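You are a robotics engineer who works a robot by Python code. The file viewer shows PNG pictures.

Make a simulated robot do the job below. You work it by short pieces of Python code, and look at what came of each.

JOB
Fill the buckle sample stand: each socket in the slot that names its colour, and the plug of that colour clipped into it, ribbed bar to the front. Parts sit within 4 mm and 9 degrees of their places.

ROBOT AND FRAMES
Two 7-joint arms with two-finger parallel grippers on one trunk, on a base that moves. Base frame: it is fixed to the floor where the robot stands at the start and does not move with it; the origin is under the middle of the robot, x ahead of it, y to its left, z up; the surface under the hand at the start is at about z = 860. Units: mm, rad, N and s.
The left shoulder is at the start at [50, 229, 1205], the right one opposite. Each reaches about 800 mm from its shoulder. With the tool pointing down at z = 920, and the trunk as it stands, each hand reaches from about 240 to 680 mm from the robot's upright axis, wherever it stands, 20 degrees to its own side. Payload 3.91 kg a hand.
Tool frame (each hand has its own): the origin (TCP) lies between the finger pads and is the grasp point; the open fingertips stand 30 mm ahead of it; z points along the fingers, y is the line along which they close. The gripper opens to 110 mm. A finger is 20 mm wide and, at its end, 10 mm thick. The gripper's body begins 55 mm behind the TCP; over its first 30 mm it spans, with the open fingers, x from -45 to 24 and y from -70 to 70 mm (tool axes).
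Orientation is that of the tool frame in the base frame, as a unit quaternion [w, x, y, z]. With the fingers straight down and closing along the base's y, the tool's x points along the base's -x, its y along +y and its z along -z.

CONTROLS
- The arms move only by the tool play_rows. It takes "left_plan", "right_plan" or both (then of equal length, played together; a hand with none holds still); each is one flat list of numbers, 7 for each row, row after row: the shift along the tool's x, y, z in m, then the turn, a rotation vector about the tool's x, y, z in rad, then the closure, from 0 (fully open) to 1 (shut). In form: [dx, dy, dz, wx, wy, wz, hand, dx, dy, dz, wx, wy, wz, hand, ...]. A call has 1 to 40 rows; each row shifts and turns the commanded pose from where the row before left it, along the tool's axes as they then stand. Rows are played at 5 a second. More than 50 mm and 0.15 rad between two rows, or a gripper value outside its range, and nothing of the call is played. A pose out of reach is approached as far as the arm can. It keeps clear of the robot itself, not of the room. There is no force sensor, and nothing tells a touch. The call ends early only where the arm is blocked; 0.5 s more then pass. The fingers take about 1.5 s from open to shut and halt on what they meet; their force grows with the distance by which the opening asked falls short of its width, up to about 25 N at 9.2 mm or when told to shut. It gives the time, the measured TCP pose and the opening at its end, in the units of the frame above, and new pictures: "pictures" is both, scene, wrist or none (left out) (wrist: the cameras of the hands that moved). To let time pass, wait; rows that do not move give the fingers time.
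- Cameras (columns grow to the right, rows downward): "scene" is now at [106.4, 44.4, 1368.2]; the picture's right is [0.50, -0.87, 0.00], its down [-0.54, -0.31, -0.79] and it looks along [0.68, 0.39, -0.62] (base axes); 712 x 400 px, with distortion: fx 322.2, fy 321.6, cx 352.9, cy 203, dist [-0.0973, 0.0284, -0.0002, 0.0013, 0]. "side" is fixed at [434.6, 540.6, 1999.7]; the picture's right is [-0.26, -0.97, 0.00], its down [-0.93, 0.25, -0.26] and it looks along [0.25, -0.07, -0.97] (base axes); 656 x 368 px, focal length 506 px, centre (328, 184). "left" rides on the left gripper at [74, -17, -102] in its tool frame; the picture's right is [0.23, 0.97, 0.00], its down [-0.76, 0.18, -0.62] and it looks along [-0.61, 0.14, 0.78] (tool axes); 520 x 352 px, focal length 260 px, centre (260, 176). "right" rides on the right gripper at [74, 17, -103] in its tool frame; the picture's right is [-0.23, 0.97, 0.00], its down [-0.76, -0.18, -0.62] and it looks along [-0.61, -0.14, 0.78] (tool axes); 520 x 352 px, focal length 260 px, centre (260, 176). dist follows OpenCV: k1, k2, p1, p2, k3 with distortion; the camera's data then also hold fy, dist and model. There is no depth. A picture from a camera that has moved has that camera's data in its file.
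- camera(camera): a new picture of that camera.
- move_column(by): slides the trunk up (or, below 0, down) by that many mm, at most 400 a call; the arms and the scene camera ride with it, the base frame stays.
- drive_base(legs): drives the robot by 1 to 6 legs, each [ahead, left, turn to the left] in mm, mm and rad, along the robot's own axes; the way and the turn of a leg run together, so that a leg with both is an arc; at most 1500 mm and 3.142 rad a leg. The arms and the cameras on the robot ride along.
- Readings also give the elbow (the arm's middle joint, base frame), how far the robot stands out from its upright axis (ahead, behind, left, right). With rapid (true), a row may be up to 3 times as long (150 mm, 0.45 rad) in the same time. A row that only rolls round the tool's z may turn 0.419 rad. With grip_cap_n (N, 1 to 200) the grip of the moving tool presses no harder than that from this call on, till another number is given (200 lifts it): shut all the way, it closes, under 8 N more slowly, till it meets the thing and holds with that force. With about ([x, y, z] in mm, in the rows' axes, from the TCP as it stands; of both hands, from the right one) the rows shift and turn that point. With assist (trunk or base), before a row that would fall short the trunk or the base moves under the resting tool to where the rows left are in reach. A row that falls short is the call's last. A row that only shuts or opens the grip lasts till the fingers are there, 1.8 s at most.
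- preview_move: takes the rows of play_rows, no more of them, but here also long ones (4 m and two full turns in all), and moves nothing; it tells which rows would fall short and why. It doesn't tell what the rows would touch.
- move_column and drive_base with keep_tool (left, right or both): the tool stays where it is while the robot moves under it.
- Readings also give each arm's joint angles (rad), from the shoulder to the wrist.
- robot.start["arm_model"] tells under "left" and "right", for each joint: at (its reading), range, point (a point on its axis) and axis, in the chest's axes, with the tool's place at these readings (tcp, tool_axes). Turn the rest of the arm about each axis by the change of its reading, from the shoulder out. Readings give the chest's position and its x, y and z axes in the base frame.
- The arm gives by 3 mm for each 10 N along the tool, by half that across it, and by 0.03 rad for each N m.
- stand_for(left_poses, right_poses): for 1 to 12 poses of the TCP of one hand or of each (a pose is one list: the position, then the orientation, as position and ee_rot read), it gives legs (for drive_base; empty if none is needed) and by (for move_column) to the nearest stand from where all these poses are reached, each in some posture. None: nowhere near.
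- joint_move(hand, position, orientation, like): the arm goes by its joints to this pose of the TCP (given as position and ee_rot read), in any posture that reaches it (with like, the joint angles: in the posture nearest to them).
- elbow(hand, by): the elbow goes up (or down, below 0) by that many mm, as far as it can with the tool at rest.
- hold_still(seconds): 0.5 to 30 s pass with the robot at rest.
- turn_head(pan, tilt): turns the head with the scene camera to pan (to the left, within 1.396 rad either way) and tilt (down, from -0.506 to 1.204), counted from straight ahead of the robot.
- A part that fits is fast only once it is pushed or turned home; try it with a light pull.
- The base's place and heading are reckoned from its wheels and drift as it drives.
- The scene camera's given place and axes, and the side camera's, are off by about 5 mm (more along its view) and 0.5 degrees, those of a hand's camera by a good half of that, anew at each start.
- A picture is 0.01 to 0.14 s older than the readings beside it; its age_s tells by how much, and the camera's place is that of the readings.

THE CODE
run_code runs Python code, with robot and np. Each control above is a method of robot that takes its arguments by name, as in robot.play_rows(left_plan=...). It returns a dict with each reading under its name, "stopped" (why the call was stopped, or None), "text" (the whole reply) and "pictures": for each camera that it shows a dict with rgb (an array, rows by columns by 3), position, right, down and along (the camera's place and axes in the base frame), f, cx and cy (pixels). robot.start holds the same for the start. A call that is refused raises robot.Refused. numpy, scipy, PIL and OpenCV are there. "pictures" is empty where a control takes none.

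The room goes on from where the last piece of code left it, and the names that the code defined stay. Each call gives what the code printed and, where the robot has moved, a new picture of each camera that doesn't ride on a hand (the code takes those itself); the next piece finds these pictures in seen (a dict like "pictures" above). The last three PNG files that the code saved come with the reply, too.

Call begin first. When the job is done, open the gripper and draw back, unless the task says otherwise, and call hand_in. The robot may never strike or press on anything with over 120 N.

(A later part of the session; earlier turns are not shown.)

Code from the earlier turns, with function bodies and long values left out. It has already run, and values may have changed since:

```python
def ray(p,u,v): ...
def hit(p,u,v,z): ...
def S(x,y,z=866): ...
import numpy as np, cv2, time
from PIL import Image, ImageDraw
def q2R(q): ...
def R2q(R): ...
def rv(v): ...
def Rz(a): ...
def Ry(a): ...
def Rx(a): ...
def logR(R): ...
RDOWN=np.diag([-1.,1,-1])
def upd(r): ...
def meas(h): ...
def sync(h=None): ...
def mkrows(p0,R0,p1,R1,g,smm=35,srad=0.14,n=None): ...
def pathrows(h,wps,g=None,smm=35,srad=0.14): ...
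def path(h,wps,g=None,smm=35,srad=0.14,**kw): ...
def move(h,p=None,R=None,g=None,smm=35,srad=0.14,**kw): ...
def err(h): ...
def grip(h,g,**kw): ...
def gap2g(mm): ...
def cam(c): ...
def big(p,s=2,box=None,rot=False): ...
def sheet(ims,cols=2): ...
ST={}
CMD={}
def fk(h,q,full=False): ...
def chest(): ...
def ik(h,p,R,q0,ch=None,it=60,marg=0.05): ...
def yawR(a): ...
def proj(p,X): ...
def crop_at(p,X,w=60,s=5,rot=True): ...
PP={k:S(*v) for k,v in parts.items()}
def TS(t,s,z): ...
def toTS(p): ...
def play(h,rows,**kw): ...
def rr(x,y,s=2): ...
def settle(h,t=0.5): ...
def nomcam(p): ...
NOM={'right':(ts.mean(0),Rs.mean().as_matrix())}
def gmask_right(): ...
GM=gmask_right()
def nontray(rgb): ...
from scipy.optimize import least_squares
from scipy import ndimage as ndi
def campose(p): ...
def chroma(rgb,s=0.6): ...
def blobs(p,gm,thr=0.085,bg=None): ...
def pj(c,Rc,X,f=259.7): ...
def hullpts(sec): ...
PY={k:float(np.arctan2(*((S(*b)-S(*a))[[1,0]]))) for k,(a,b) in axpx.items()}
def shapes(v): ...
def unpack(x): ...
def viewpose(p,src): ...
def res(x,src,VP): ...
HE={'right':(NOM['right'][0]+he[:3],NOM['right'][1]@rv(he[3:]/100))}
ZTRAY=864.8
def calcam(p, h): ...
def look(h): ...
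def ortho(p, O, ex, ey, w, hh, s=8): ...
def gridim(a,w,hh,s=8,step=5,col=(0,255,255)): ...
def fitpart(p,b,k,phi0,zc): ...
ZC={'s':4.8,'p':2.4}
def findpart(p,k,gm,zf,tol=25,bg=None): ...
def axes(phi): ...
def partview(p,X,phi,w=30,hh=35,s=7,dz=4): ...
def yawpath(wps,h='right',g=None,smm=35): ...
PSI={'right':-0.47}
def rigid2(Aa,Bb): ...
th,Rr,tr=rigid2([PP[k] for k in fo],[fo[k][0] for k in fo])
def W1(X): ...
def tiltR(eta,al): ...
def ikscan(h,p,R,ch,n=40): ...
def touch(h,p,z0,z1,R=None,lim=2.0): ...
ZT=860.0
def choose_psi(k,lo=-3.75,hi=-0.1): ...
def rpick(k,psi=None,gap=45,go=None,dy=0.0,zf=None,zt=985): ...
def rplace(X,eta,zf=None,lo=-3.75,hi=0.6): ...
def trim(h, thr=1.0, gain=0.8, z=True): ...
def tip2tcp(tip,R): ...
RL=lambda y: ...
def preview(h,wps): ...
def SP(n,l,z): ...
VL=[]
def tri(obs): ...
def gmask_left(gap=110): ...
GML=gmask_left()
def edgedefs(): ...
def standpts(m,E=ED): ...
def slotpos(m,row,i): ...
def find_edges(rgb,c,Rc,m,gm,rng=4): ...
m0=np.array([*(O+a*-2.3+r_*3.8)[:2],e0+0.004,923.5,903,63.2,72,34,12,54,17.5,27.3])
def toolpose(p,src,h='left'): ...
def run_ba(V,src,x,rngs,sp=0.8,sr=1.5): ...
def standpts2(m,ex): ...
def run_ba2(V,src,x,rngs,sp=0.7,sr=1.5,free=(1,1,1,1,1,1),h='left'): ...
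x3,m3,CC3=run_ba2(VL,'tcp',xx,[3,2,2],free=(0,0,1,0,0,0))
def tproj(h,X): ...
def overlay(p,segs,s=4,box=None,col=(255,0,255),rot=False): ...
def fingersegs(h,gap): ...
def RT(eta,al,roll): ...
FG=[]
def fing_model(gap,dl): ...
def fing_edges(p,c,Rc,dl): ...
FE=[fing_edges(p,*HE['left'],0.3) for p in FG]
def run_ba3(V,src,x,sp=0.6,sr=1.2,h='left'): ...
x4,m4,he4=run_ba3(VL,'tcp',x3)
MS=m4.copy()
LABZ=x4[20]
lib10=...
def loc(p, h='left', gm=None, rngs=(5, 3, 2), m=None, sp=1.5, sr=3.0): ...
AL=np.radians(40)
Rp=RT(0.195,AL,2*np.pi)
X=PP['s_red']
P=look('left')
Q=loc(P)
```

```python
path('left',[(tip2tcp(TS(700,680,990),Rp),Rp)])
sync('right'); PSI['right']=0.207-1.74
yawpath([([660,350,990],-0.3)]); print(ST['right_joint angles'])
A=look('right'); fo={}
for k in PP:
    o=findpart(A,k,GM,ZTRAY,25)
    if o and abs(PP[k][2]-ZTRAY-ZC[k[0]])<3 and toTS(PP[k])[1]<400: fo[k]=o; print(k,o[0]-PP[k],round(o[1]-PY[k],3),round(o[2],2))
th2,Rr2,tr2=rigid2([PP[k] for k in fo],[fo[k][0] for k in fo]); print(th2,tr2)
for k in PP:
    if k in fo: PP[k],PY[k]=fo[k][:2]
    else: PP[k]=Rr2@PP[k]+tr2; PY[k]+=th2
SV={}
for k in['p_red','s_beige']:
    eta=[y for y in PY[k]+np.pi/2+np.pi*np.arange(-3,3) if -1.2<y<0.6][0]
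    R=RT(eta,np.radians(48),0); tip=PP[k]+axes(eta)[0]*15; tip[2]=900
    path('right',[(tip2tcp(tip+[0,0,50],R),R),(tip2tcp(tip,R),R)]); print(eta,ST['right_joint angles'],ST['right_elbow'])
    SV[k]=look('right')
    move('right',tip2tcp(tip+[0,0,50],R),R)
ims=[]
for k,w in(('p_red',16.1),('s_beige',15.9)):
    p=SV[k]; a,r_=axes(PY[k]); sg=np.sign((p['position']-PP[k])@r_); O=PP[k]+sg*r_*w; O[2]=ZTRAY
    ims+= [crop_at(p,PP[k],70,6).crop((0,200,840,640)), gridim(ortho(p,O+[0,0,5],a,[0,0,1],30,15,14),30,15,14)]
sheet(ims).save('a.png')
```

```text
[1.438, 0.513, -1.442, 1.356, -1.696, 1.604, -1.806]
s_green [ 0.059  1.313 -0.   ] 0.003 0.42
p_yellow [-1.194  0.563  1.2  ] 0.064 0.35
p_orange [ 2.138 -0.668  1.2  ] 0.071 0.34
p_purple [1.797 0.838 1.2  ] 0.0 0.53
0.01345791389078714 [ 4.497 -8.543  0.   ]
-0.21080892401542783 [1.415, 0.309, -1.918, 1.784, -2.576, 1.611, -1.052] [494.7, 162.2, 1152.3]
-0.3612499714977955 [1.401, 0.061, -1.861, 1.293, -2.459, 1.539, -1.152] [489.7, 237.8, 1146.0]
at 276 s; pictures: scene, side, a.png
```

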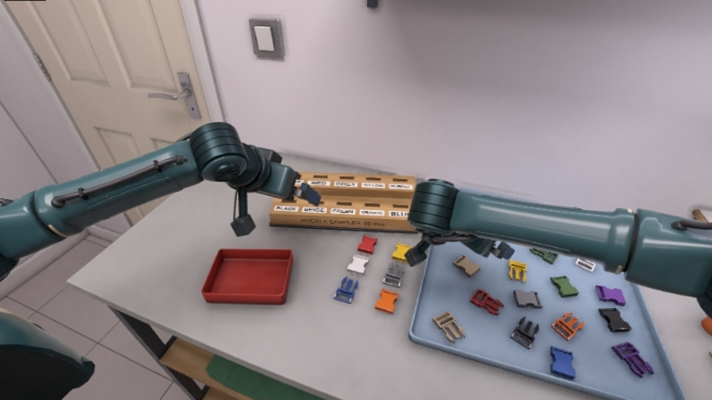

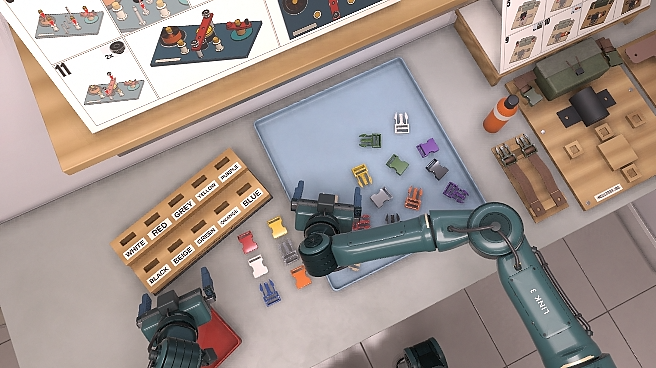

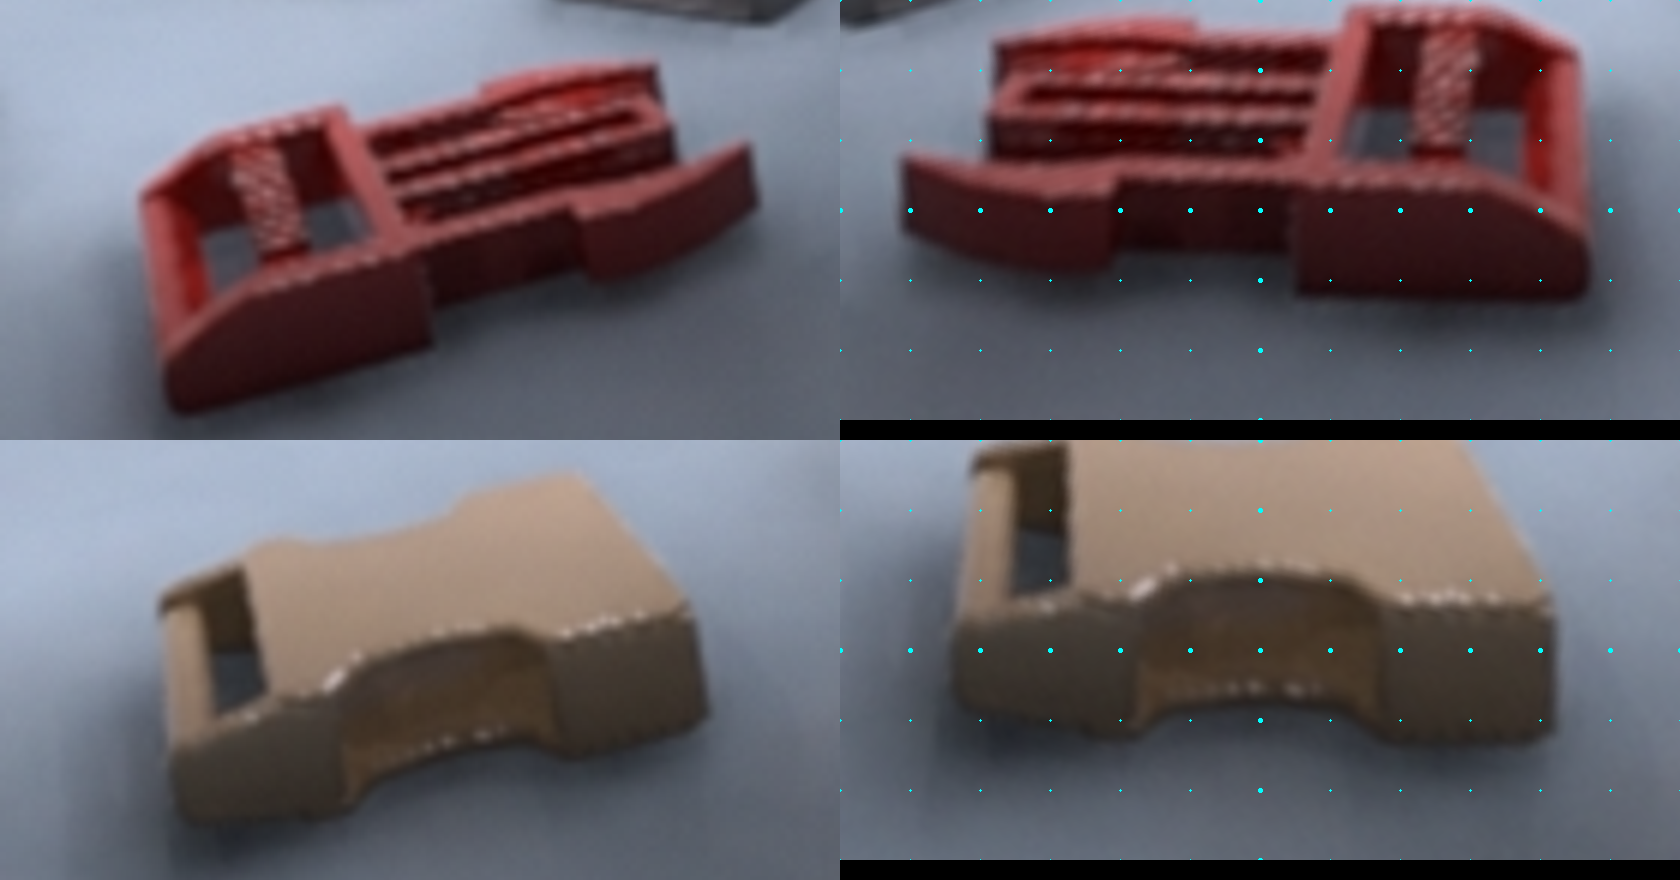

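```python
lib11=r'''
from scipy.optimize import minimize
SW=np.array([(-21.3,15.1),(-13,15.5),(-8.5,15.6),(-5.5,12.4),(-3,11.6),(0,11.3),(3.5,11.6),(7,12.6),(8.3,15.3),(9,16.2),(21.3,16.1)])
sH=lambda x:np.interp(x,[-21.3,-13,21.3],[2.9,5,5])
MW,MH=14.2,3.4
PO=np.array([(-26.2,10.5),(-22,12.8),(-17,15.0),(-13,15.8),(-9.4,15.4),(-9.0,12.9),(4.5,12.9)])
PI=np.array([(-26.2,10.3),(-17,9.3),(-10,10.6),(4.5,10.6)])
pT=lambda x:np.interp(x,[4.5,17.5,25.3],[4.1,4.1,0.3]); PB=-4.2; PH=2.7
def inside(t,X):
    x,y,z=X[...,0],np.abs(X[...,1]),X[...,2]
    if t=='s':
        b=(np.abs(x)<=21.3)&(y<=np.interp(x,*SW.T))&(np.abs(z)<=sH(x))
        b&=~((x>-12)&(y<np.where(np.abs(x)<8.4,20,MW))&(np.abs(z)<MH))
        return b&~((x<-13)&(y<13)&~((x<-17.5)&(x>-21)&(np.abs(z)<1.8)))
    fr=(x>=4.5)&(x<=25.3)&(y<=16.1)&(z>=PB)&(z<=pT(x))&~((y<13.2)&(x>6.8)&(x<21.5)&~((x>12.5)&(x<16.5)&(z>-1)&(z<3)))
    pr=(x<4.5)&(x>-26.2)&(np.abs(z)<=PH)&(((y<=np.interp(x,*PO.T))&(y>=np.interp(x,*PI.T)))|((y<3.7)&(x>-22.5)))
    return fr|pr
def polys(t):
    L=[]
    for sy in(-1,1):
        if t=='s':
            for sz in(-1,1): L.append([(x,sy*w,sz*sH(x)) for x,w in SW])
            L+=[[(21.3,sy*16.1,-5),(21.3,sy*16.1,5)],[(21.3,-16.1,sy*5),(21.3,16.1,sy*5)],[(21.3,sy*MW,-MH),(21.3,sy*MW,MH)],[(21.3,-MW,sy*MH),(21.3,MW,sy*MH)],
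                [(-13,-13,sy*5),(-13,13,sy*5)],[(-21.3,sy*15.1,-2.9),(-21.3,sy*15.1,2.9)]]
            for sz in(-1,1): L.append([(-13,sy*13,sz*5),(-21.3,sy*13,sz*2.9)])
        else:
            L.append([(4.5,sy*16.1,PB),(25.3,sy*16.1,PB),(25.3,sy*16.1,0.3),(17.5,sy*16.1,4.1),(4.5,sy*16.1,4.1),(4.5,sy*16.1,PB)])
            L.append([(6.8,sy*13.2,4.1),(17.5,sy*13.2,4.1),(22,sy*13.2,1.9)])
            for sz in(-1,1):
                L+=[[(x,sy*w,sz*PH) for x,w in PO],[(x,sy*w,sz*PH) for x,w in PI],[(2,sy*3.7,sz*PH),(-22.5,sy*3.7,sz*PH),(-22.5,0,sz*PH)]]
            L.append([(-26.2,sy*10.4,-PH),(-26.2,sy*10.4,PH)])
    if t=='p': L+=[[(25.3,-16.1,z),(25.3,16.1,z)] for z in(PB,0.3)]+[[(4.5,-16.1,4.1),(4.5,16.1,4.1)],[(6.8,-13.2,4.1),(6.8,13.2,4.1)]]
    return [np.array(l,float) for l in L]
def esamples(t,step=1.0):
    P=[];T=[]
    for l in polys(t):
        for a,b in zip(l[:-1],l[1:]):
            d=np.linalg.norm(b-a); n=max(1,int(round(d/step)))
            for f in (np.arange(n)+0.5)/n: P.append(a+(b-a)*f);T.append((b-a)/d)
    return np.array(P),np.array(T)
ES={t:esamples(t) for t in 'sp'}
def visible(t,X,R,c,tool=None,gap=None,extra=None):
    P,T=ES[t]; cl=(c-X)@R; d=cl-P; d/=np.linalg.norm(d,axis=1)[:,None]
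    s=np.r_[np.arange(0.9,50,0.45),np.arange(50,110,2.)]; Q=P[:,None]+s[None,:,None]*d[:,None]
    hitn=inside(t,Q).sum(1); v=hitn<2
    W=Q@R.T+X
    if tool is not None:
        F=(W-tool[0])@tool[1]; y=np.abs(F[...,1])-gap/2
        v&=~(((np.abs(F[...,0])<10.5)&(F[...,2]<30.5)&(y>-0.3)&(y<np.where(F[...,2]>12,10,19)))|((F[...,2]<-54)&(F[...,0]<25))).any(1)
    if extra is not None: v&=~extra(W).any(1)
    return v
def profiles(p,uv,n,t,R):
    lin=(p['rgb'].astype(np.float32)/255)**2.2; s=np.arange(-R-2,R+2.01,0.25); pr=0
    for dt in(-0.8,0,0.8):
        Q=(uv[:,None]+s[None,:,None]*n[:,None]+dt*t[:,None]-0.5).astype(np.float32); pr=pr+cv2.remap(lin,Q[...,0],Q[...,1],cv2.INTER_CUBIC)/3
    g=np.linalg.norm(ndi.gaussian_filter1d(pr,1.5,axis=1,order=1)*4,axis=2); I=np.linalg.norm(pr,axis=2)
    return s,g,I
def track(p,t,posef,sig,grid=None,tool=None,gap=None,extra=None,wpri=1.0,x0=None,sel=None,noref=False):
    c,Rc=campose(p); P,T=ES[t]; sig=np.array(sig,float); x=np.zeros(len(sig)) if x0 is None else np.array(x0,float)
    for stage,R in enumerate(([14] if grid else [])+[4,2.5]):
        X,Ro=posef(x); v=visible(t,X,Ro,c,tool,gap,extra)
        if sel is not None: v&=sel(P)
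        W=P@Ro.T+X; uv=pj(c,Rc,W); tt=pj(c,Rc,W+0.5*T@Ro.T)-uv; ln=np.linalg.norm(tt,axis=1)
        v&=(uv[:,0]>3)&(uv[:,0]<517)&(uv[:,1]>3)&(uv[:,1]<349)&(ln>0.05)
        uv=uv[v];tt=tt[v]/ln[v,None];n=np.c_[tt[:,1],-tt[:,0]];w=ln[v]*2;Pv=P[v]
        s,g,I=profiles(p,uv,n,tt,R)
        if R>10: g=g/(I+0.03); g=np.tanh(g/0.15)
        else: g=g/np.maximum(g[:,8:-8].max(1),0.05*I.mean(1)+0.002)[:,None]; g=np.minimum(g,1)**2
        ar=np.arange(len(uv))
        def off(x):
            X,Ro=posef(x); return ((pj(c,Rc,Pv@Ro.T+X)-uv)*n).sum(1)
        def sc_off(o):
            f=np.clip((o-s[0])*4,0,len(s)-1.001); j=f.astype(int); f-=j
            return ((g[ar,j]*(1-f)+g[ar,j+1]*f)*w).sum(-1)
        if R>10:
            J=np.array([(off(x+np.eye(len(x))[i]*sig[i]*0.05)-off(x))/(sig[i]*0.05) for i in range(len(x))])
            G=np.array(np.meshgrid(*grid,indexing='ij')).reshape(len(x),-1).T
            sc=np.concatenate([sc_off(G[i:i+2000]@J) for i in range(0,len(G),2000)])-wpri*(((G+x)/sig)**2).sum(1)
            x=x+G[sc.argmax()]
        else:
            o=minimize(lambda y:-sc_off(off(x+y*sig))+wpri*(((x+y*sig)/sig)**2).sum(),np.zeros(len(x)),method='Nelder-Mead',options=dict(initial_simplex=np.vstack([np.zeros(len(x)),np.eye(len(x))*0.12]),xatol=0.003,fatol=0.01))
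            x=x+o.x*sig; q=sc_off(off(x))/w.sum()
    return x,q
def drawpart(im,p,t,X,R,box,s,tool=None,gap=None,extra=None,col=(0,255,255)):
    c,Rc=campose(p); v=visible(t,X,R,c,tool,gap,extra); uv=(pj(c,Rc,ES[t][0][v]@R.T+X)-box[:2])*s; d=ImageDraw.Draw(im)
    for u,w in uv: d.rectangle([u-0.6,w-0.6,u+0.6,w+0.6],fill=col)
def bright(rgb,gam=0.75): return (255*(rgb/255.)**gam).astype(np.uint8)
def showpart(p,t,X,R,w=50,hh=45,s=6,rot=False,gam=1.0,**kw):
    u,v=proj(p,X); box=(int(u)-w,int(v)-hh,int(u)+w,int(v)+hh); im=big(bright(p['rgb'],gam),s,box); drawpart(im,p,t,X,R,box,s,**kw)
    return im.rotate(180) if rot else im
NZ={'s':5.0,'p':4.2}
def trackflat(p,k,zf,rng=6,ry=0.12):
    X0=np.array([PP[k][0],PP[k][1],zf+NZ[k[0]]]); y0=PY[k]
    pf=lambda x:(X0+[x[0],x[1],0],Rz(y0+x[2]))
    x,q=track(p,k[0],pf,[rng,rng,ry],[np.arange(-rng,rng+.1,0.6)]*2+[np.arange(-ry,ry+.001,0.02)],p['tool'],p['gap'])
    return pf(x)[0],y0+x[2],q
'''
open('lib11.py','w').write(lib11); exec(lib11)
yawpath([([600,200,1020],-0.6)])
ims=[]
for k in['s_red','s_yellow']:
    t0=time.time(); X,y,q=trackflat(Q,k,ZT,8); print(k,X-PP[k],y-PY[k],q,time.time()-t0); ims.append(showpart(Q,k[0],X,Rz(y),rot=True,s=8))
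for k in['p_red','s_beige']:
    X,y,q=trackflat(SV[k],k,ZTRAY); print(k,X-PP[k],y-PY[k],q); ims.append(showpart(SV[k],k[0],X,Rz(y),66,60,rot=True))
sheet(ims).save('a.png')
```

```text
s_red [-1.53   1.992  0.2  ] -0.0003425660376752404 0.5961922232706685 0.14920854568481445
s_yellow [0.74  3.879 0.2  ] 0.007919972926793584 0.6293614713449116 0.1543712615966797
p_red [-2.688 -0.599  3.   ] 0.03570626163731738 0.7127374423838865
s_beige [-2.542  1.571  3.8  ] -0.0030316960118377256 0.6885328196533187
at 279 s; pictures: scene, side, a.png
```

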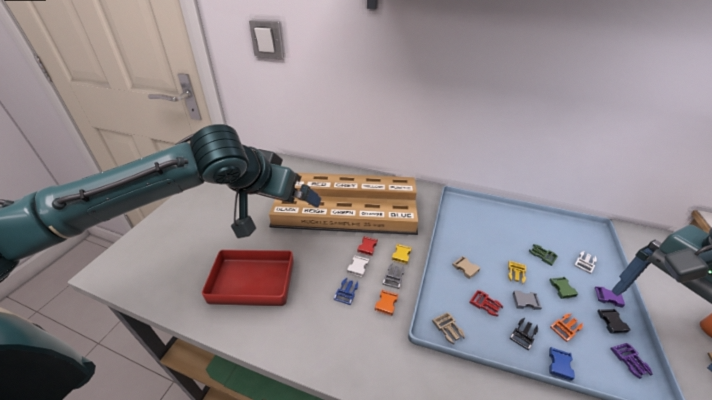

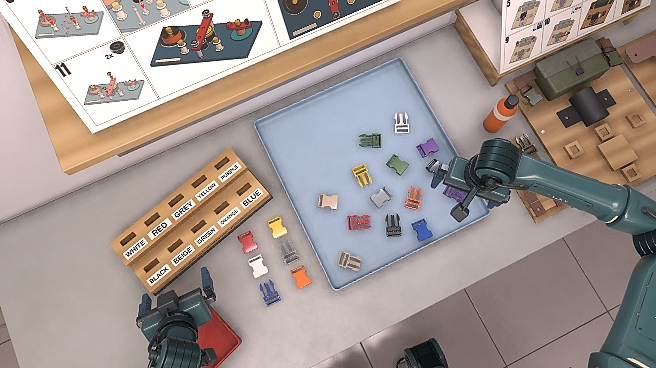

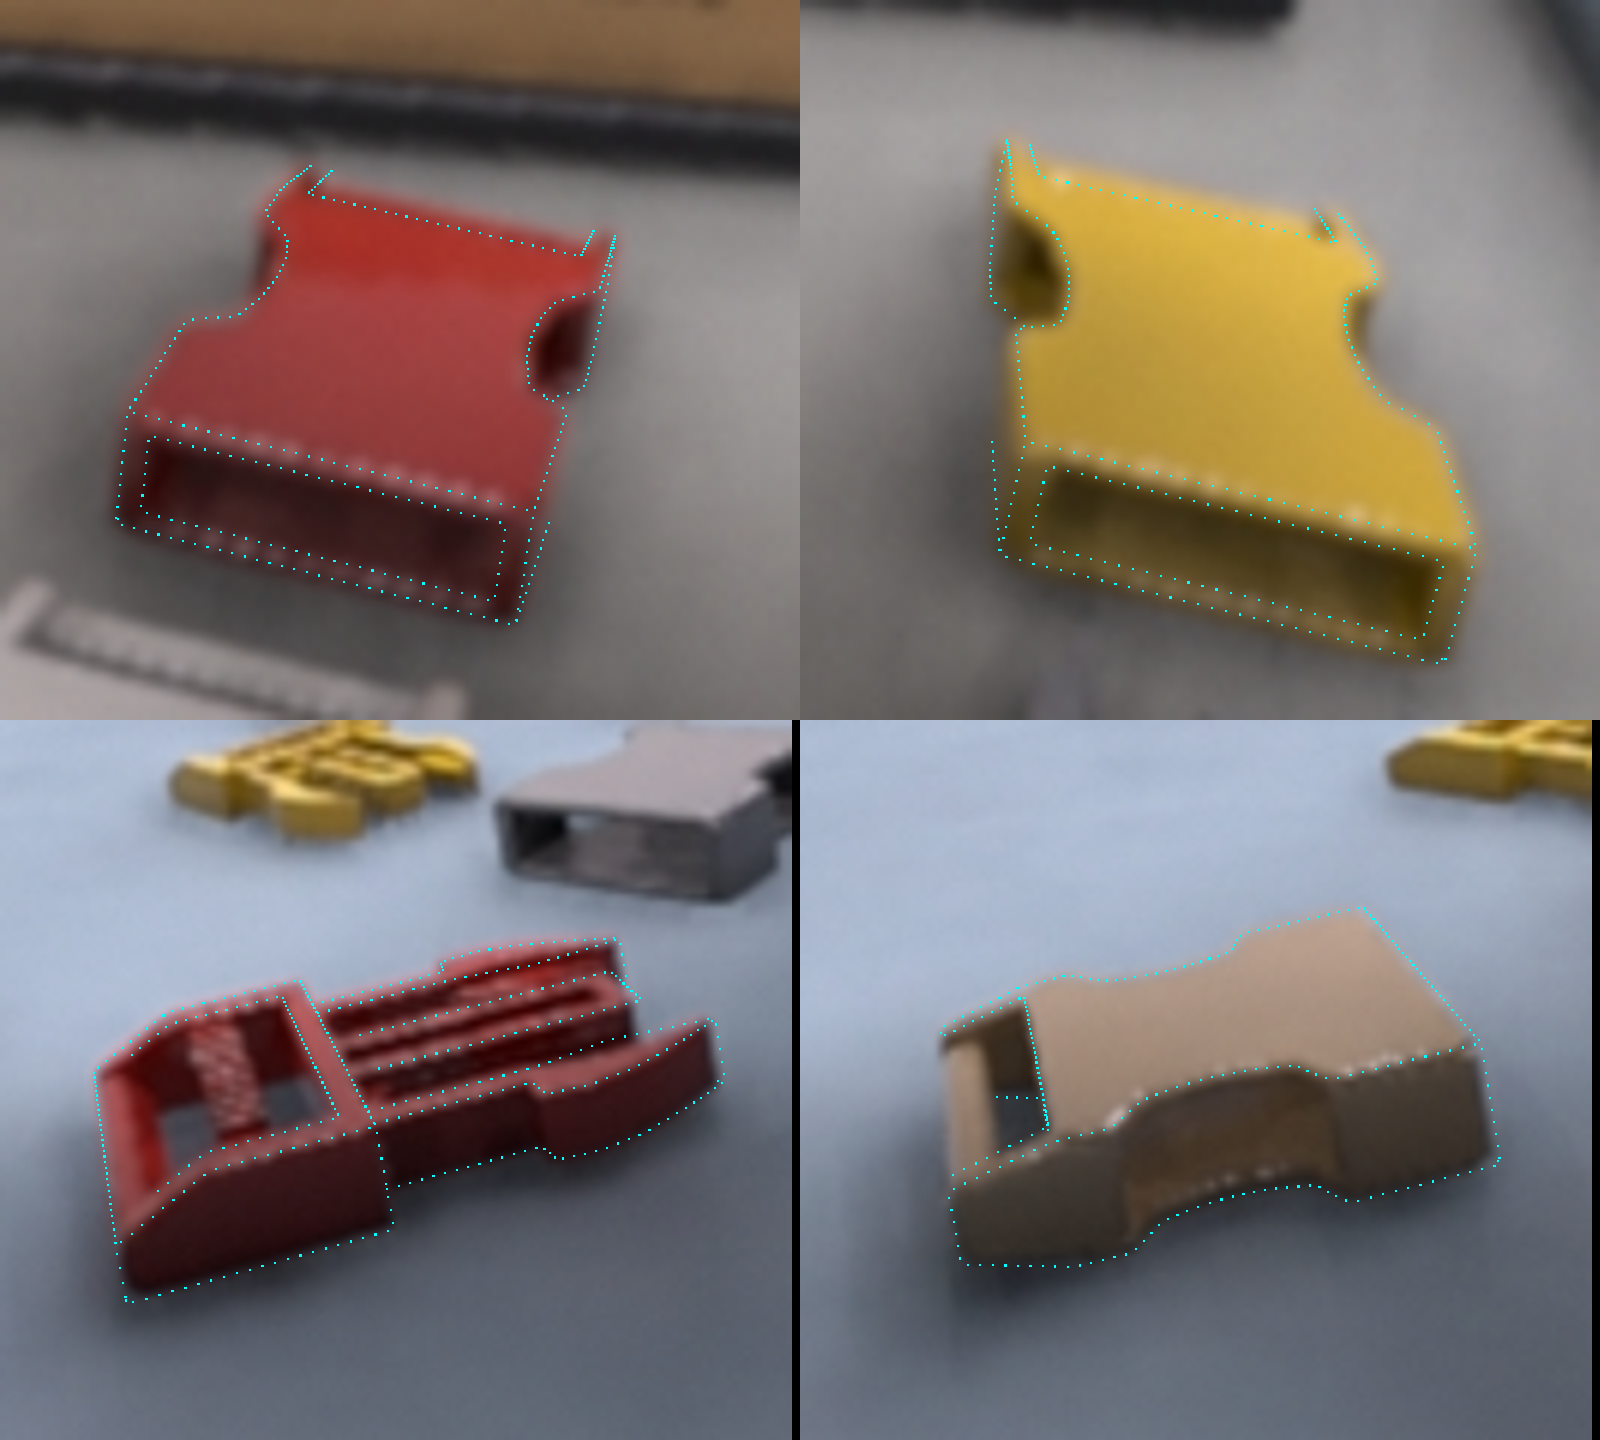

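```python
lib12=r'''
APX={'s':17.5,'p':19.0}
def toolerr(h,p=None):
    p=p or look(h); pt,Rt=p['tool']; return pt-CMD[h][0],logR(Rt@CMD[h][1].T)
def rebase(h,p,gain=1.0,rgain=0.8):
    # take the seen pose as the commanded one (free air only)
    pt,Rt=p['tool']; pc,Rc=CMD[h]; CMD[h]=(pc+gain*(pt-pc),rv(rgain*logR(Rt@Rc.T))@Rc)
def pickpose(k,hz):
    R=RT(PY[k]-np.pi,AL,2*np.pi); ap=PP[k]+axes(PY[k])[0]*APX[k[0]]; ap[2]=ZT+hz
    return ap-R@np.array([10,0,30.]),R
def lapproach(k,gap=47):
    p,R=pickpose(k,45); path('left',[(p+[0,0,35],R),(p,R)],g=gap2g(62))
    if abs(ST['left_finger_gap']-62)>2: grip('left',gap2g(62))
    P=look('left'); rebase('left',P)
    move('left',*pickpose(k,24),smm=12); P=look('left'); rebase('left',P,0.7)
    X,y,q=trackflat(P,k,ZT,6); print(k,'seen',X-PP[k],round(y-PY[k],3),'q',round(q,2))
    im=showpart(P,k[0],X,Rz(y),50,45,5,rot=True,gam=0.8,tool=P['tool'],gap=P['gap'])
    if q<0.4: im.save('a.png'); raise RuntimeError('poor fit')
    PP[k],PY[k]=X,y
    move('left',*pickpose(k,12),g=gap2g(gap),smm=8); P=look('left'); rebase('left',P,0.5)
    return im
def ldown(k,hs=(3,1.5,0.5,-0.5,-1.2)):
    log=[]
    for hz in hs:
        move('left',*pickpose(k,hz),smm=4); pt,Rt=meas('left'); log.append(round(float((pt+Rt@[10,0,30])[2]-ZT),1))
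    return log
def rel(p,X,R): return p['tool'][1].T@(X-p['tool'][0]),p['tool'][1].T@R
'''
open('lib12.py','w').write(lib12); exec(lib12)
for k in['s_red','s_yellow']: PP[k],PY[k],_=trackflat(Q,k,ZT,8)
k='s_red'
im=lapproach(k); print(ST['left_joint angles'],ST['left_elbow'])
print(ldown(k,(4,2,1,0,-1,-2)))
P1=look('left'); X,y,q=trackflat(P1,k,ZT,3); print(X-PP[k],y-PY[k],q,rel(P1,X,Rz(y)))
sheet([im,showpart(P1,k[0],X,Rz(y),70,45,5,rot=True,gam=0.8,tool=P1['tool'],gap=P1['gap'])]).save('a.png')
```

```text
s_red seen [-0.582 -0.147  0.   ] 0.012 q 0.56
[0.808, 0.625, -1.1, 1.77, 0.387, -1.274, 1.054] [255.1, 828.3, 1033.5]
[4.0, 2.7, 2.6, 2.5, -1.2, -1.2]
[-3.981 -1.367  0.   ] -0.0028428895605561166 0.5594580402690239 (array([-4.691,  0.754, 34.661]), array([[ 0.766,  0.001, -0.642],
       [-0.001, -1.   , -0.002],
       [-0.642,  0.002, -0.766]]))
at 285 s; pictures: scene, side, a.png
```

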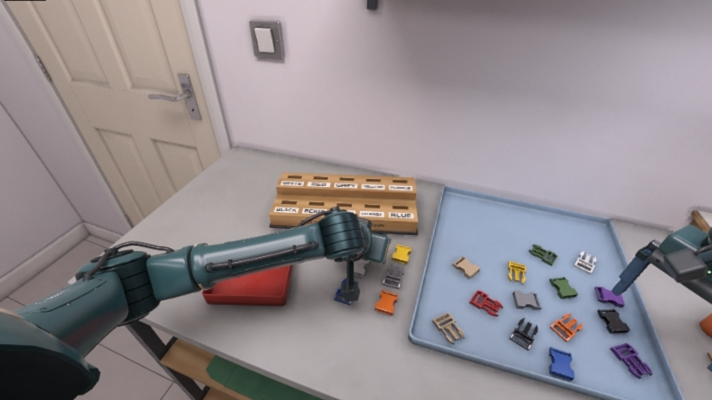

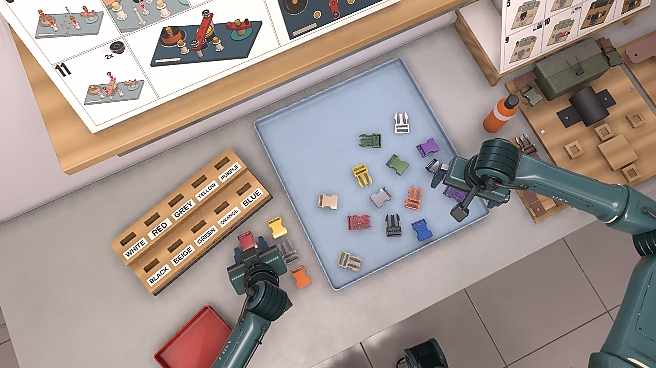

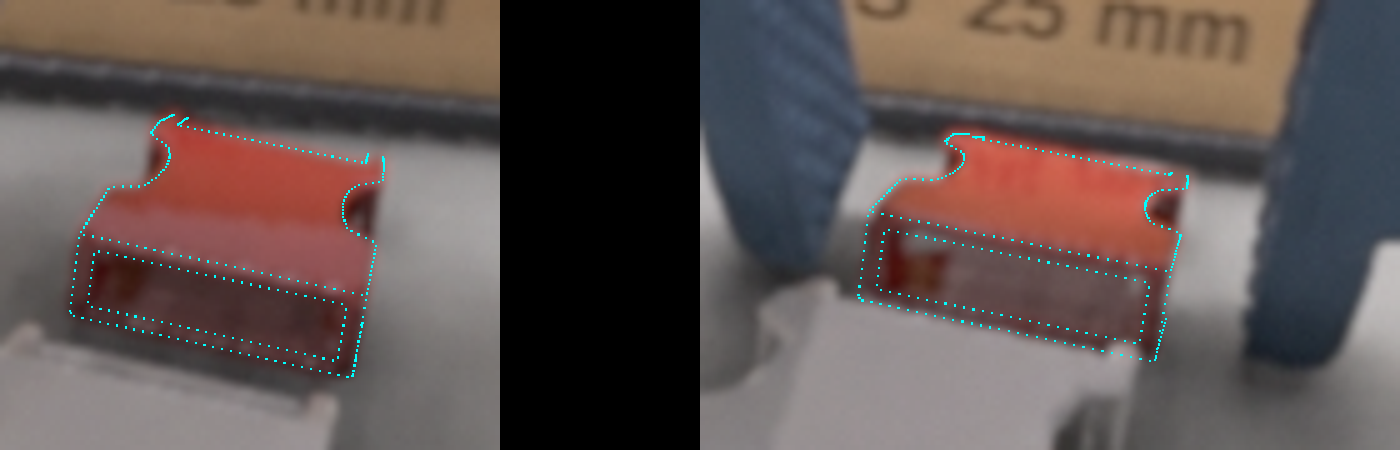

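```python
lib13=r'''
ca,sa=np.cos(AL),np.sin(AL)
RREL=np.array([[ca,0,-sa],[0,-1,0],[-sa,0,-ca]])
def nomhand(t): return np.array([10,0,30.])+RREL@[-APX[t],0,NZ[t]]
def inhand(p,t,x0=None,sig=(2.0,0.7,0.6,0.008,0.02,0.02),grid=True,extra=None,sel=None):
    # x: along, left, normal, twist about axis, pitch, in-plane turn; turns about the grip point
    pt,Rt=p['tool']; G=np.array([APX[t]-2,0,0])
    def relp(x):
        R=RREL@rv(x[3:]); return nomhand(t)+RREL@(x[:3]+G)-R@G,R
    def pf(x):
        X,R=relp(x); return pt+Rt@X,Rt@R
    g=[np.array([-2,0,2.]),np.arange(-1.5,1.6,0.5),np.arange(-2,2.1,0.5),np.array([0.]),np.arange(-0.06,0.061,0.02),np.arange(-0.04,0.041,0.02)] if grid else None
    x,q=track(p,t,pf,sig,g,p['tool'],p['gap'],extra=extra,x0=x0,sel=sel)
    return dict(x=x,q=q,rel=relp(x),world=pf(x))
def showhand(p,t,H,**kw):
    a=dict(w=55,hh=45,s=6,gam=0.8); a.update(kw)
    return showpart(p,t,*H['world'],tool=p['tool'],gap=p['gap'],**a)
def uprightR(yaw):
    a,r_=axes(yaw); return np.array([[0,0,1.],-r_,-a]).T   # part x up, part z (upper face) to the front
def toolfor(X,R,relp):
    Rt=R@relp[1].T; return X-Rt@relp[0],Rt
'''
open('lib13.py','w').write(lib13); exec(lib13)
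print(np.linalg.det(uprightR(0.48)))
grip('left',1.0); print(ST['left_finger_gap'])
P2=look('left')
p,R=CMD['left']; path('left',[(p+[0,0,15],R,6),(p+[0,0,100],R)])
P3=look('left'); rebase('left',P3)
Hs=[inhand(p,'s') for p in(P1,P2,P3)]
for H in Hs: print(H['x'],H['q'])
sheet([showhand(p,'s',H,rot=True) for p,H in zip((P1,P2,P3),Hs)],3).save('a.png')
```

```text
1.0
32.3
[ 3.67  -0.665  1.017 -0.     0.008  0.001] 0.5715575444823622
[ 4.22   0.055  1.559  0.006  0.003 -0.008] 0.5500854069274508
[ 1.159 -0.021  0.401  0.007  0.023 -0.005] 0.5589864117183562
at 287 s; pictures: scene, side, a.png
```

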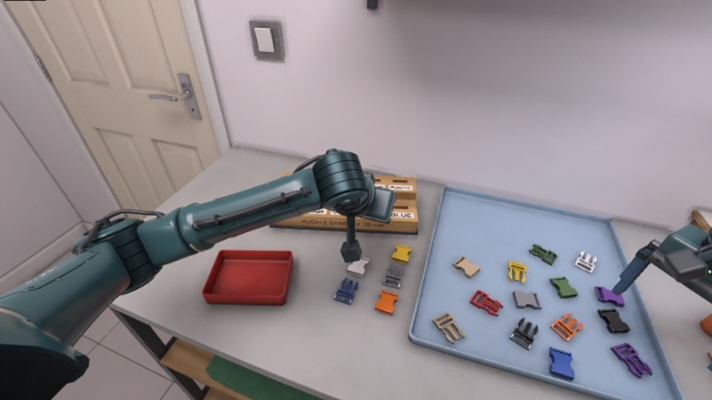

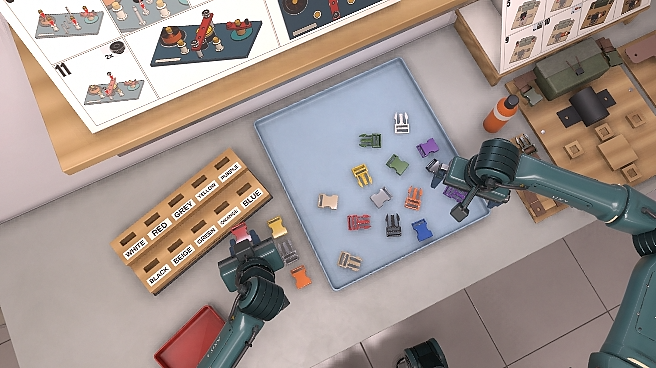

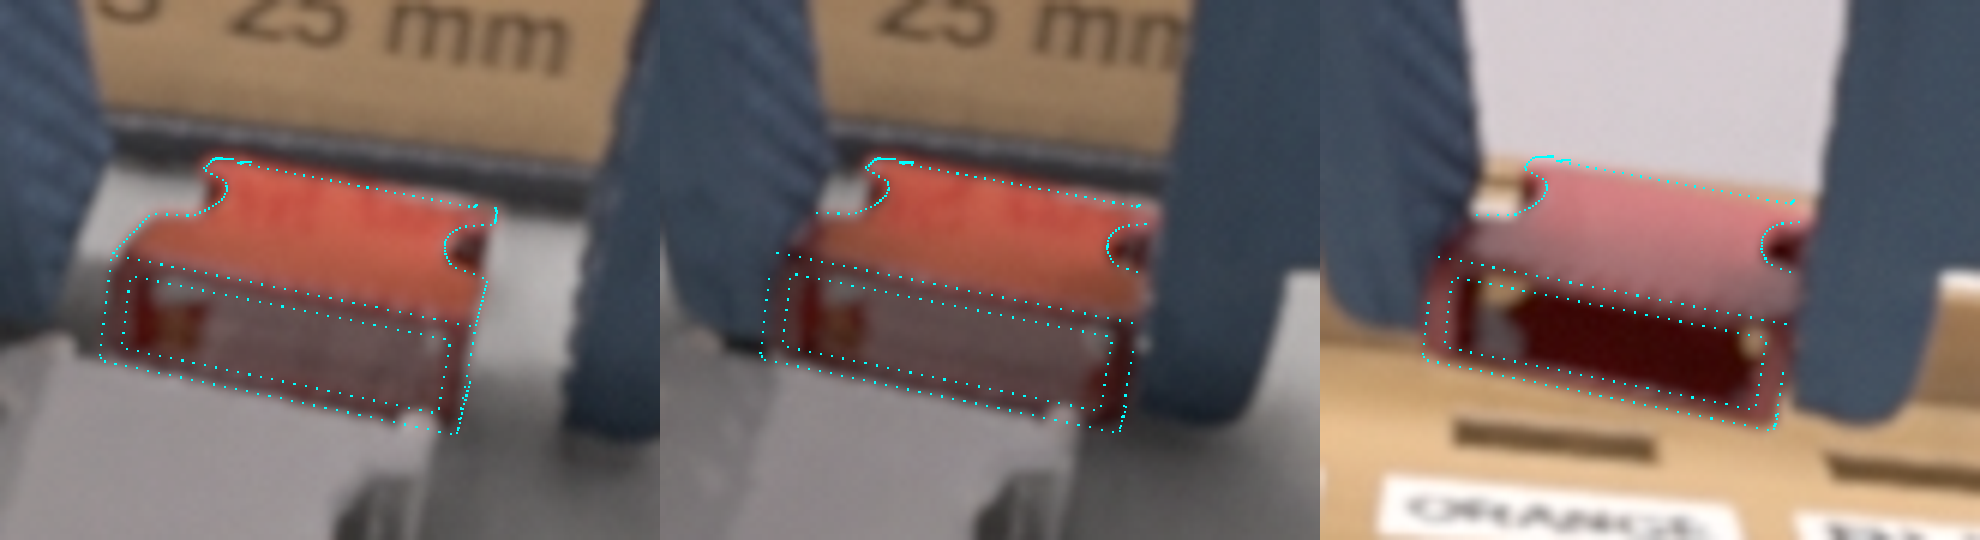

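```python
lib14=r'''
SLOT={'white':(0,0),'red':(0,1),'grey':(0,2),'yellow':(0,3),'purple':(0,4),'black':(1,0),'beige':(1,1),'green':(1,2),'orange':(1,3),'blue':(1,4)}
def fillhull(m,uv): cv2.fillConvexPoly(m,cv2.convexHull(np.round(uv).astype(np.int32)),1)
def box8(xs,ys,zs): return np.array([[x,y,z] for x in xs for y in ys for z in zs],float)
PBOX={'s':box8((-21.5,21.5),(-16.5,16.5),(-5.2,5.2)),'p':box8((-26.5,25.5),(-16.5,16.5),(-4.4,4.4))}
INSTAND={}
def dynmask(p,held=None):
    m=np.zeros((352,520),np.uint8); g=p['gap']/2
    cv2.fillPoly(m,[np.array([(0,190),(55,196),(465,250),(520,325),(520,352),(0,352)])],1)
    for sg in(-1,1):
        fillhull(m,tproj('left',box8((-10.5,10.5),(sg*g,sg*(g+10.5)),(31,0))))
        fillhull(m,tproj('left',box8((-10.5,10.5),(sg*g,sg*(g+18)),(13,-50))))
    if held: fillhull(m,tproj('left',PBOX[held[0]]@held[1][1].T+held[1][0]))
    c,Rc=campose(p)
    for k,(X,R) in INSTAND.items():
        W=PBOX[k[0]]@R.T+X
        W[:,2]=np.maximum(W[:,2],slotpos(MS,*SLOT[k[2:]])[2])
        if ((W-c)@Rc)[:,2].min()>20: fillhull(m,pj(c,Rc,W))
    return cv2.dilate(m,np.ones((3,3),np.uint8))
def lookloc(held=None):
    p=look('left'); q=loc(p,gm=dynmask(p,held))
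    if q is None or q['n']<30: raise RuntimeError('stand not located')
    return q
def rollup(z=1010):
    # from camera below to camera on top, in free air before the stand
    p,R=CMD['left']; pm=TS(735,640,z)
    path('left',[([p[0],p[1],max(p[2],z-25)],R),(pm,RT(0.33,0.78,1.5*np.pi)),(pm,RT(MS[2],np.pi/2-AL,np.pi))])
def rolldown(z=1010,g=None):
    pm=TS(735,640,z)
    path('left',[(pm,RT(MS[2],np.pi/2-AL,np.pi)),(pm,RT(0.33,0.78,1.5*np.pi)),(pm,RT(0.2,AL,2*np.pi))],g=g)
def sockpose(col,hgt): return slotpos(MS,*SLOT[col])+[0,0,21.3+hgt],uprightR(MS[2])
def serr(q,relp,X,R,tipx):
    # error of the held part's lower end in stand axes: right, back, up; and its turn
    pt,Rt=q['tool']; Xw=pt+Rt@relp[0]; Rw=Rt@relp[1]; a,r_=axes(MS[2]); B=np.array([r_,a,[0,0,1]])
    return B@(Xw+Rw[:,0]*tipx-X-R[:,0]*tipx),B@logR(Rw@R.T)
def slotsegs(q,col):
    a,r_=axes(MS[2]); O=slotpos(MS,*SLOT[col]); return [proj(q,[O+u*MS[7]/2*r_+v*MS[8]/2*a for u,v in((-1,-1),(1,-1),(1,1),(-1,1),(-1,-1))])]
def insview(q,t,relp,col,s=5,box=(200,60,320,170),other=None,gam=0.8):
    q2=dict(q); q2['rgb']=bright(q['rgb'],gam); im=overlay(q2,slotsegs(q,col) if other is None else [],s,box)
    pt,Rt=q['tool']; Xh,Rh=pt+Rt@relp[0],Rt@relp[1]; ex=None
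    if other is not None:
        drawpart(im,q,'s',*other,box,s,q['tool'],q['gap'],lambda W:inside(t,(W-Xh)@Rh),col=(255,0,255))
        ex=lambda W:inside('s',(W-other[0])@other[1])
    drawpart(im,q,t,Xh,Rh,box,s,q['tool'],q['gap'],ex); return im
'''
open('lib14.py','w').write(lib14); exec(lib14)
H=Hs[2]; relp=H['rel']; col='red'
rollup(); print(ST['left_joint angles'])
ims=[]
for hg in(40,15,5,5):
    X,R=sockpose(col,hg); move('left',*toolfor(X,R,relp),smm=25 if hg>30 else 8)
    q=lookloc(('s',relp)); print(hg,*serr(q,relp,X,R,-21.3),'| d',q['d'],q['n'],round(q['mad'],2),q['sd'][:3]); rebase('left',q)
    H2=inhand(q,'s',x0=H['x'],grid=False); print('   hand',H2['x'],H2['q'])
    ims.append(insview(q,'s',relp,col))
sheet([big(q,1.15)]+ims,3).save('a.png'); print(ST['left_joint angles'],ST['left_elbow'])
```

```text
[1.466, 0.923, -1.677, 1.904, 0.565, -1.246, -1.646]
40 [-1.838  0.221  0.846] [-0.005  0.003  0.009] | d [-0.364  1.288 -0.398 -0.158 -0.226 -0.669] 105 0.08 [0.266 0.29  0.305]
   hand [-0.581 -0.029 -0.593  0.002  0.032 -0.01 ] 0.5959483233919828
15 [0.223 0.161 0.513] [0.001 0.004 0.002] | d [ 0.003  0.409 -1.284 -1.412 -1.    -1.812] 133 0.16 [0.195 0.21  0.245]
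   hand [-0.676 -0.039 -0.634  0.007  0.035 -0.013] 0.6068193984055005
5 [ 0.075 -0.124 -0.155] [0.002 0.002 0.001] | d [ 0.008  0.302 -1.054 -0.103 -0.606  0.824] 126 0.12 [0.166 0.224 0.211]
   hand [-0.768 -0.092 -0.674  0.004  0.036 -0.003] 0.6026873627027017
5 [-0.398 -0.016  0.112] [ 0.005 -0.006 -0.008] | d [-0.173  0.207 -1.226 -0.186 -0.422 -0.417] 125 0.13 [0.168 0.22  0.217]
   hand [-0.643 -0.044 -0.595  0.003  0.041 -0.01 ] 0.6010641157079992
[1.393, 0.763, -1.67, 1.354, 0.599, -0.871, -1.827] [287.1, 868.8, 1165.9]
at 296 s; pictures: scene, side, a.png
```

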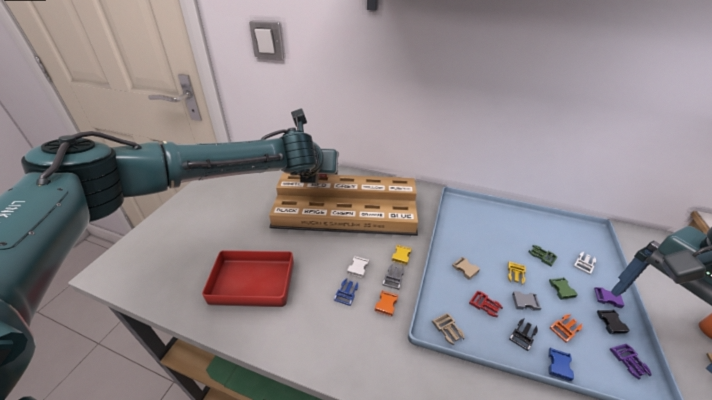

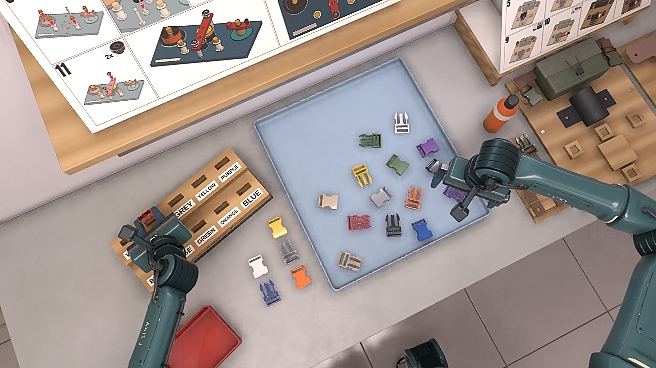

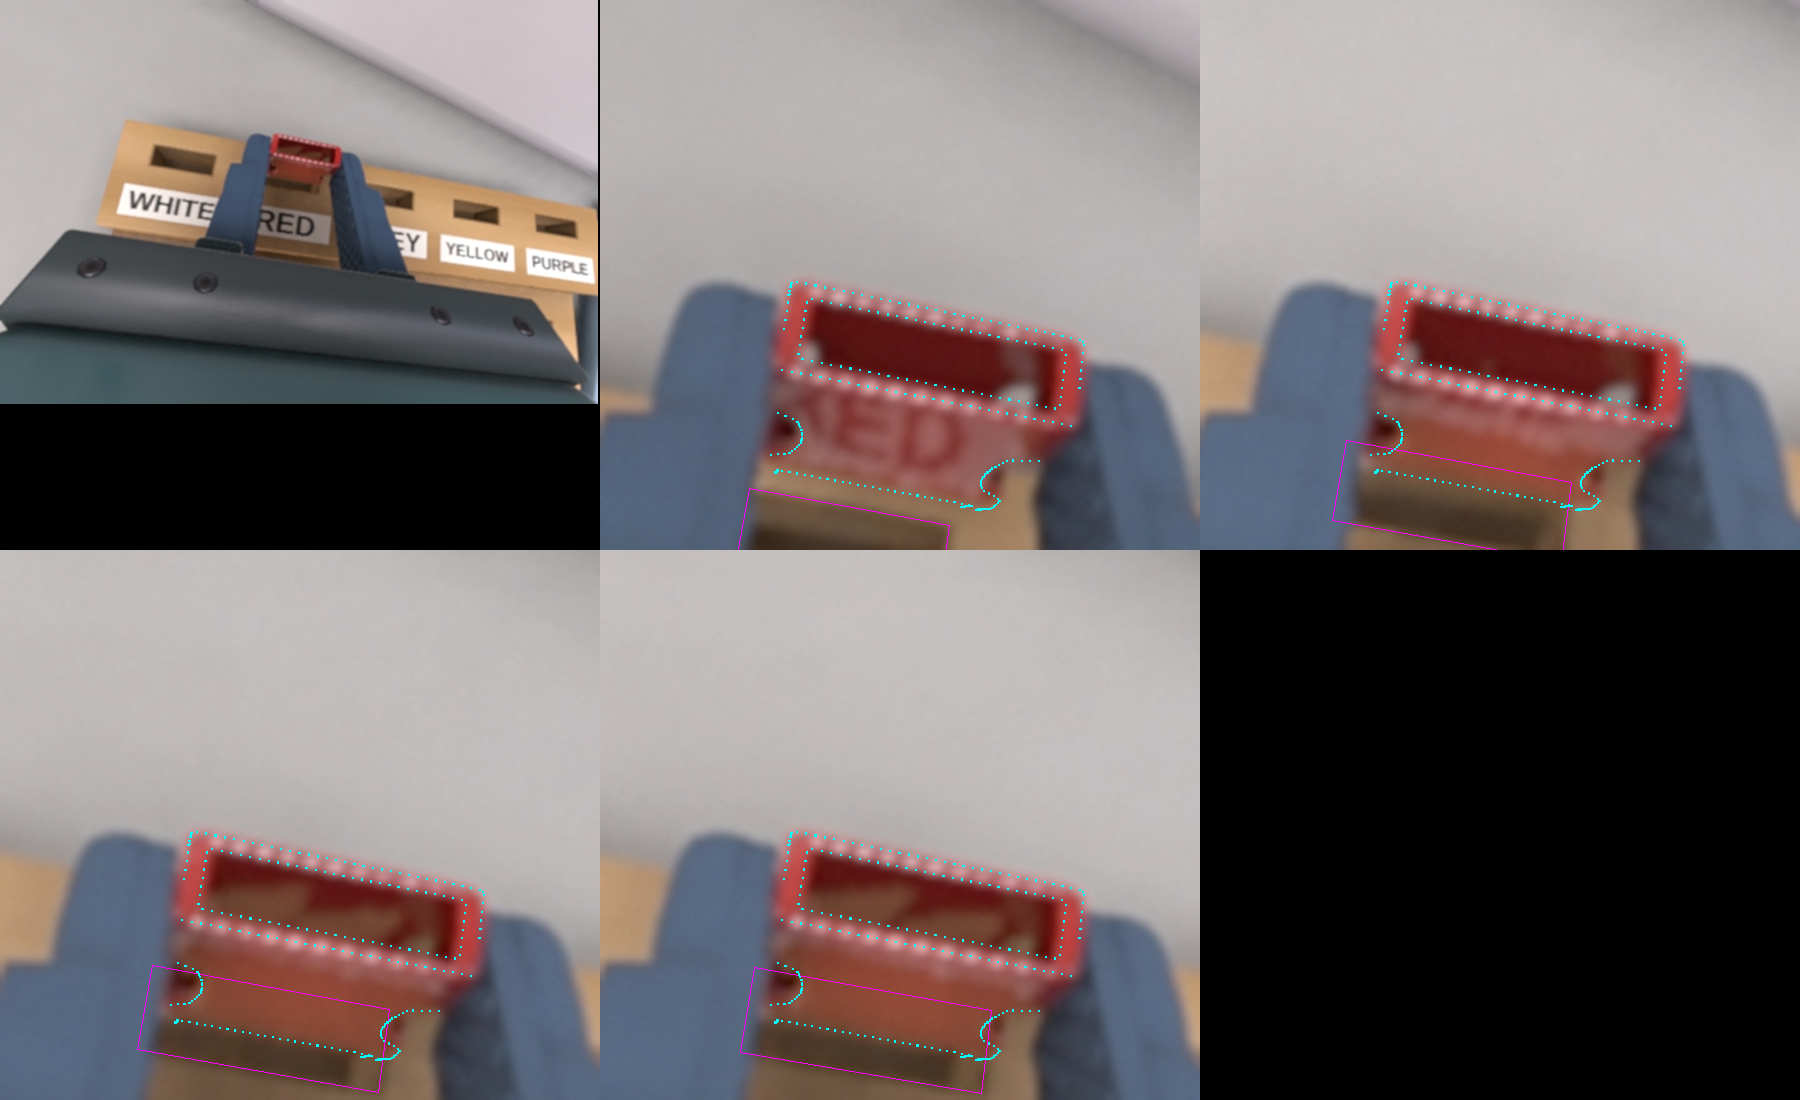

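```python
ims=[]
for hg in(-1,-5,-9,-11,-13,-15,-17,-19):
    X,R=sockpose(col,hg); move('left',*toolfor(X,R,relp),smm=3)
    q=lookloc(('s',relp)); e,w=serr(q,relp,X,R,-21.3); H2=inhand(q,'s',x0=H['x'],grid=False)
    print(hg,e,w,'| d',q['d'][:3],q['n'],round(q['mad'],2),'hand',H2['x'])
    ims.append(insview(q,'s',relp,col,4,(200,90,320,190)))
    if e[2]>1.7: break
sheet(ims,4).save('a.png')
```

```text
-1 [ 0.591 -0.326  0.67 ] [-0.006  0.003  0.001] | d [ 0.092  0.775 -0.659] 119 0.09 hand [-0.677 -0.036 -0.671  0.003  0.03  -0.013]
-5 [ 0.544 -0.318 -0.171] [-0.005  0.004  0.002] | d [ 0.396  0.297 -0.237] 120 0.14 hand [-0.83  -0.102 -0.716  0.004  0.031 -0.003]
-9 [ 0.544 -0.328  1.575] [-0.005  0.004  0.002] | d [ 0.731 -0.315  0.556] 119 0.15 hand [-0.836 -0.132 -0.728  0.003  0.031  0.004]
-11 [ 0.532 -0.37   3.421] [-0.     0.005  0.002] | d [ 0.341 -0.306  0.549] 123 0.16 hand [-0.965 -0.132 -0.793  0.003  0.031 -0.006]
at 299 s; pictures: scene, side, a.png
```

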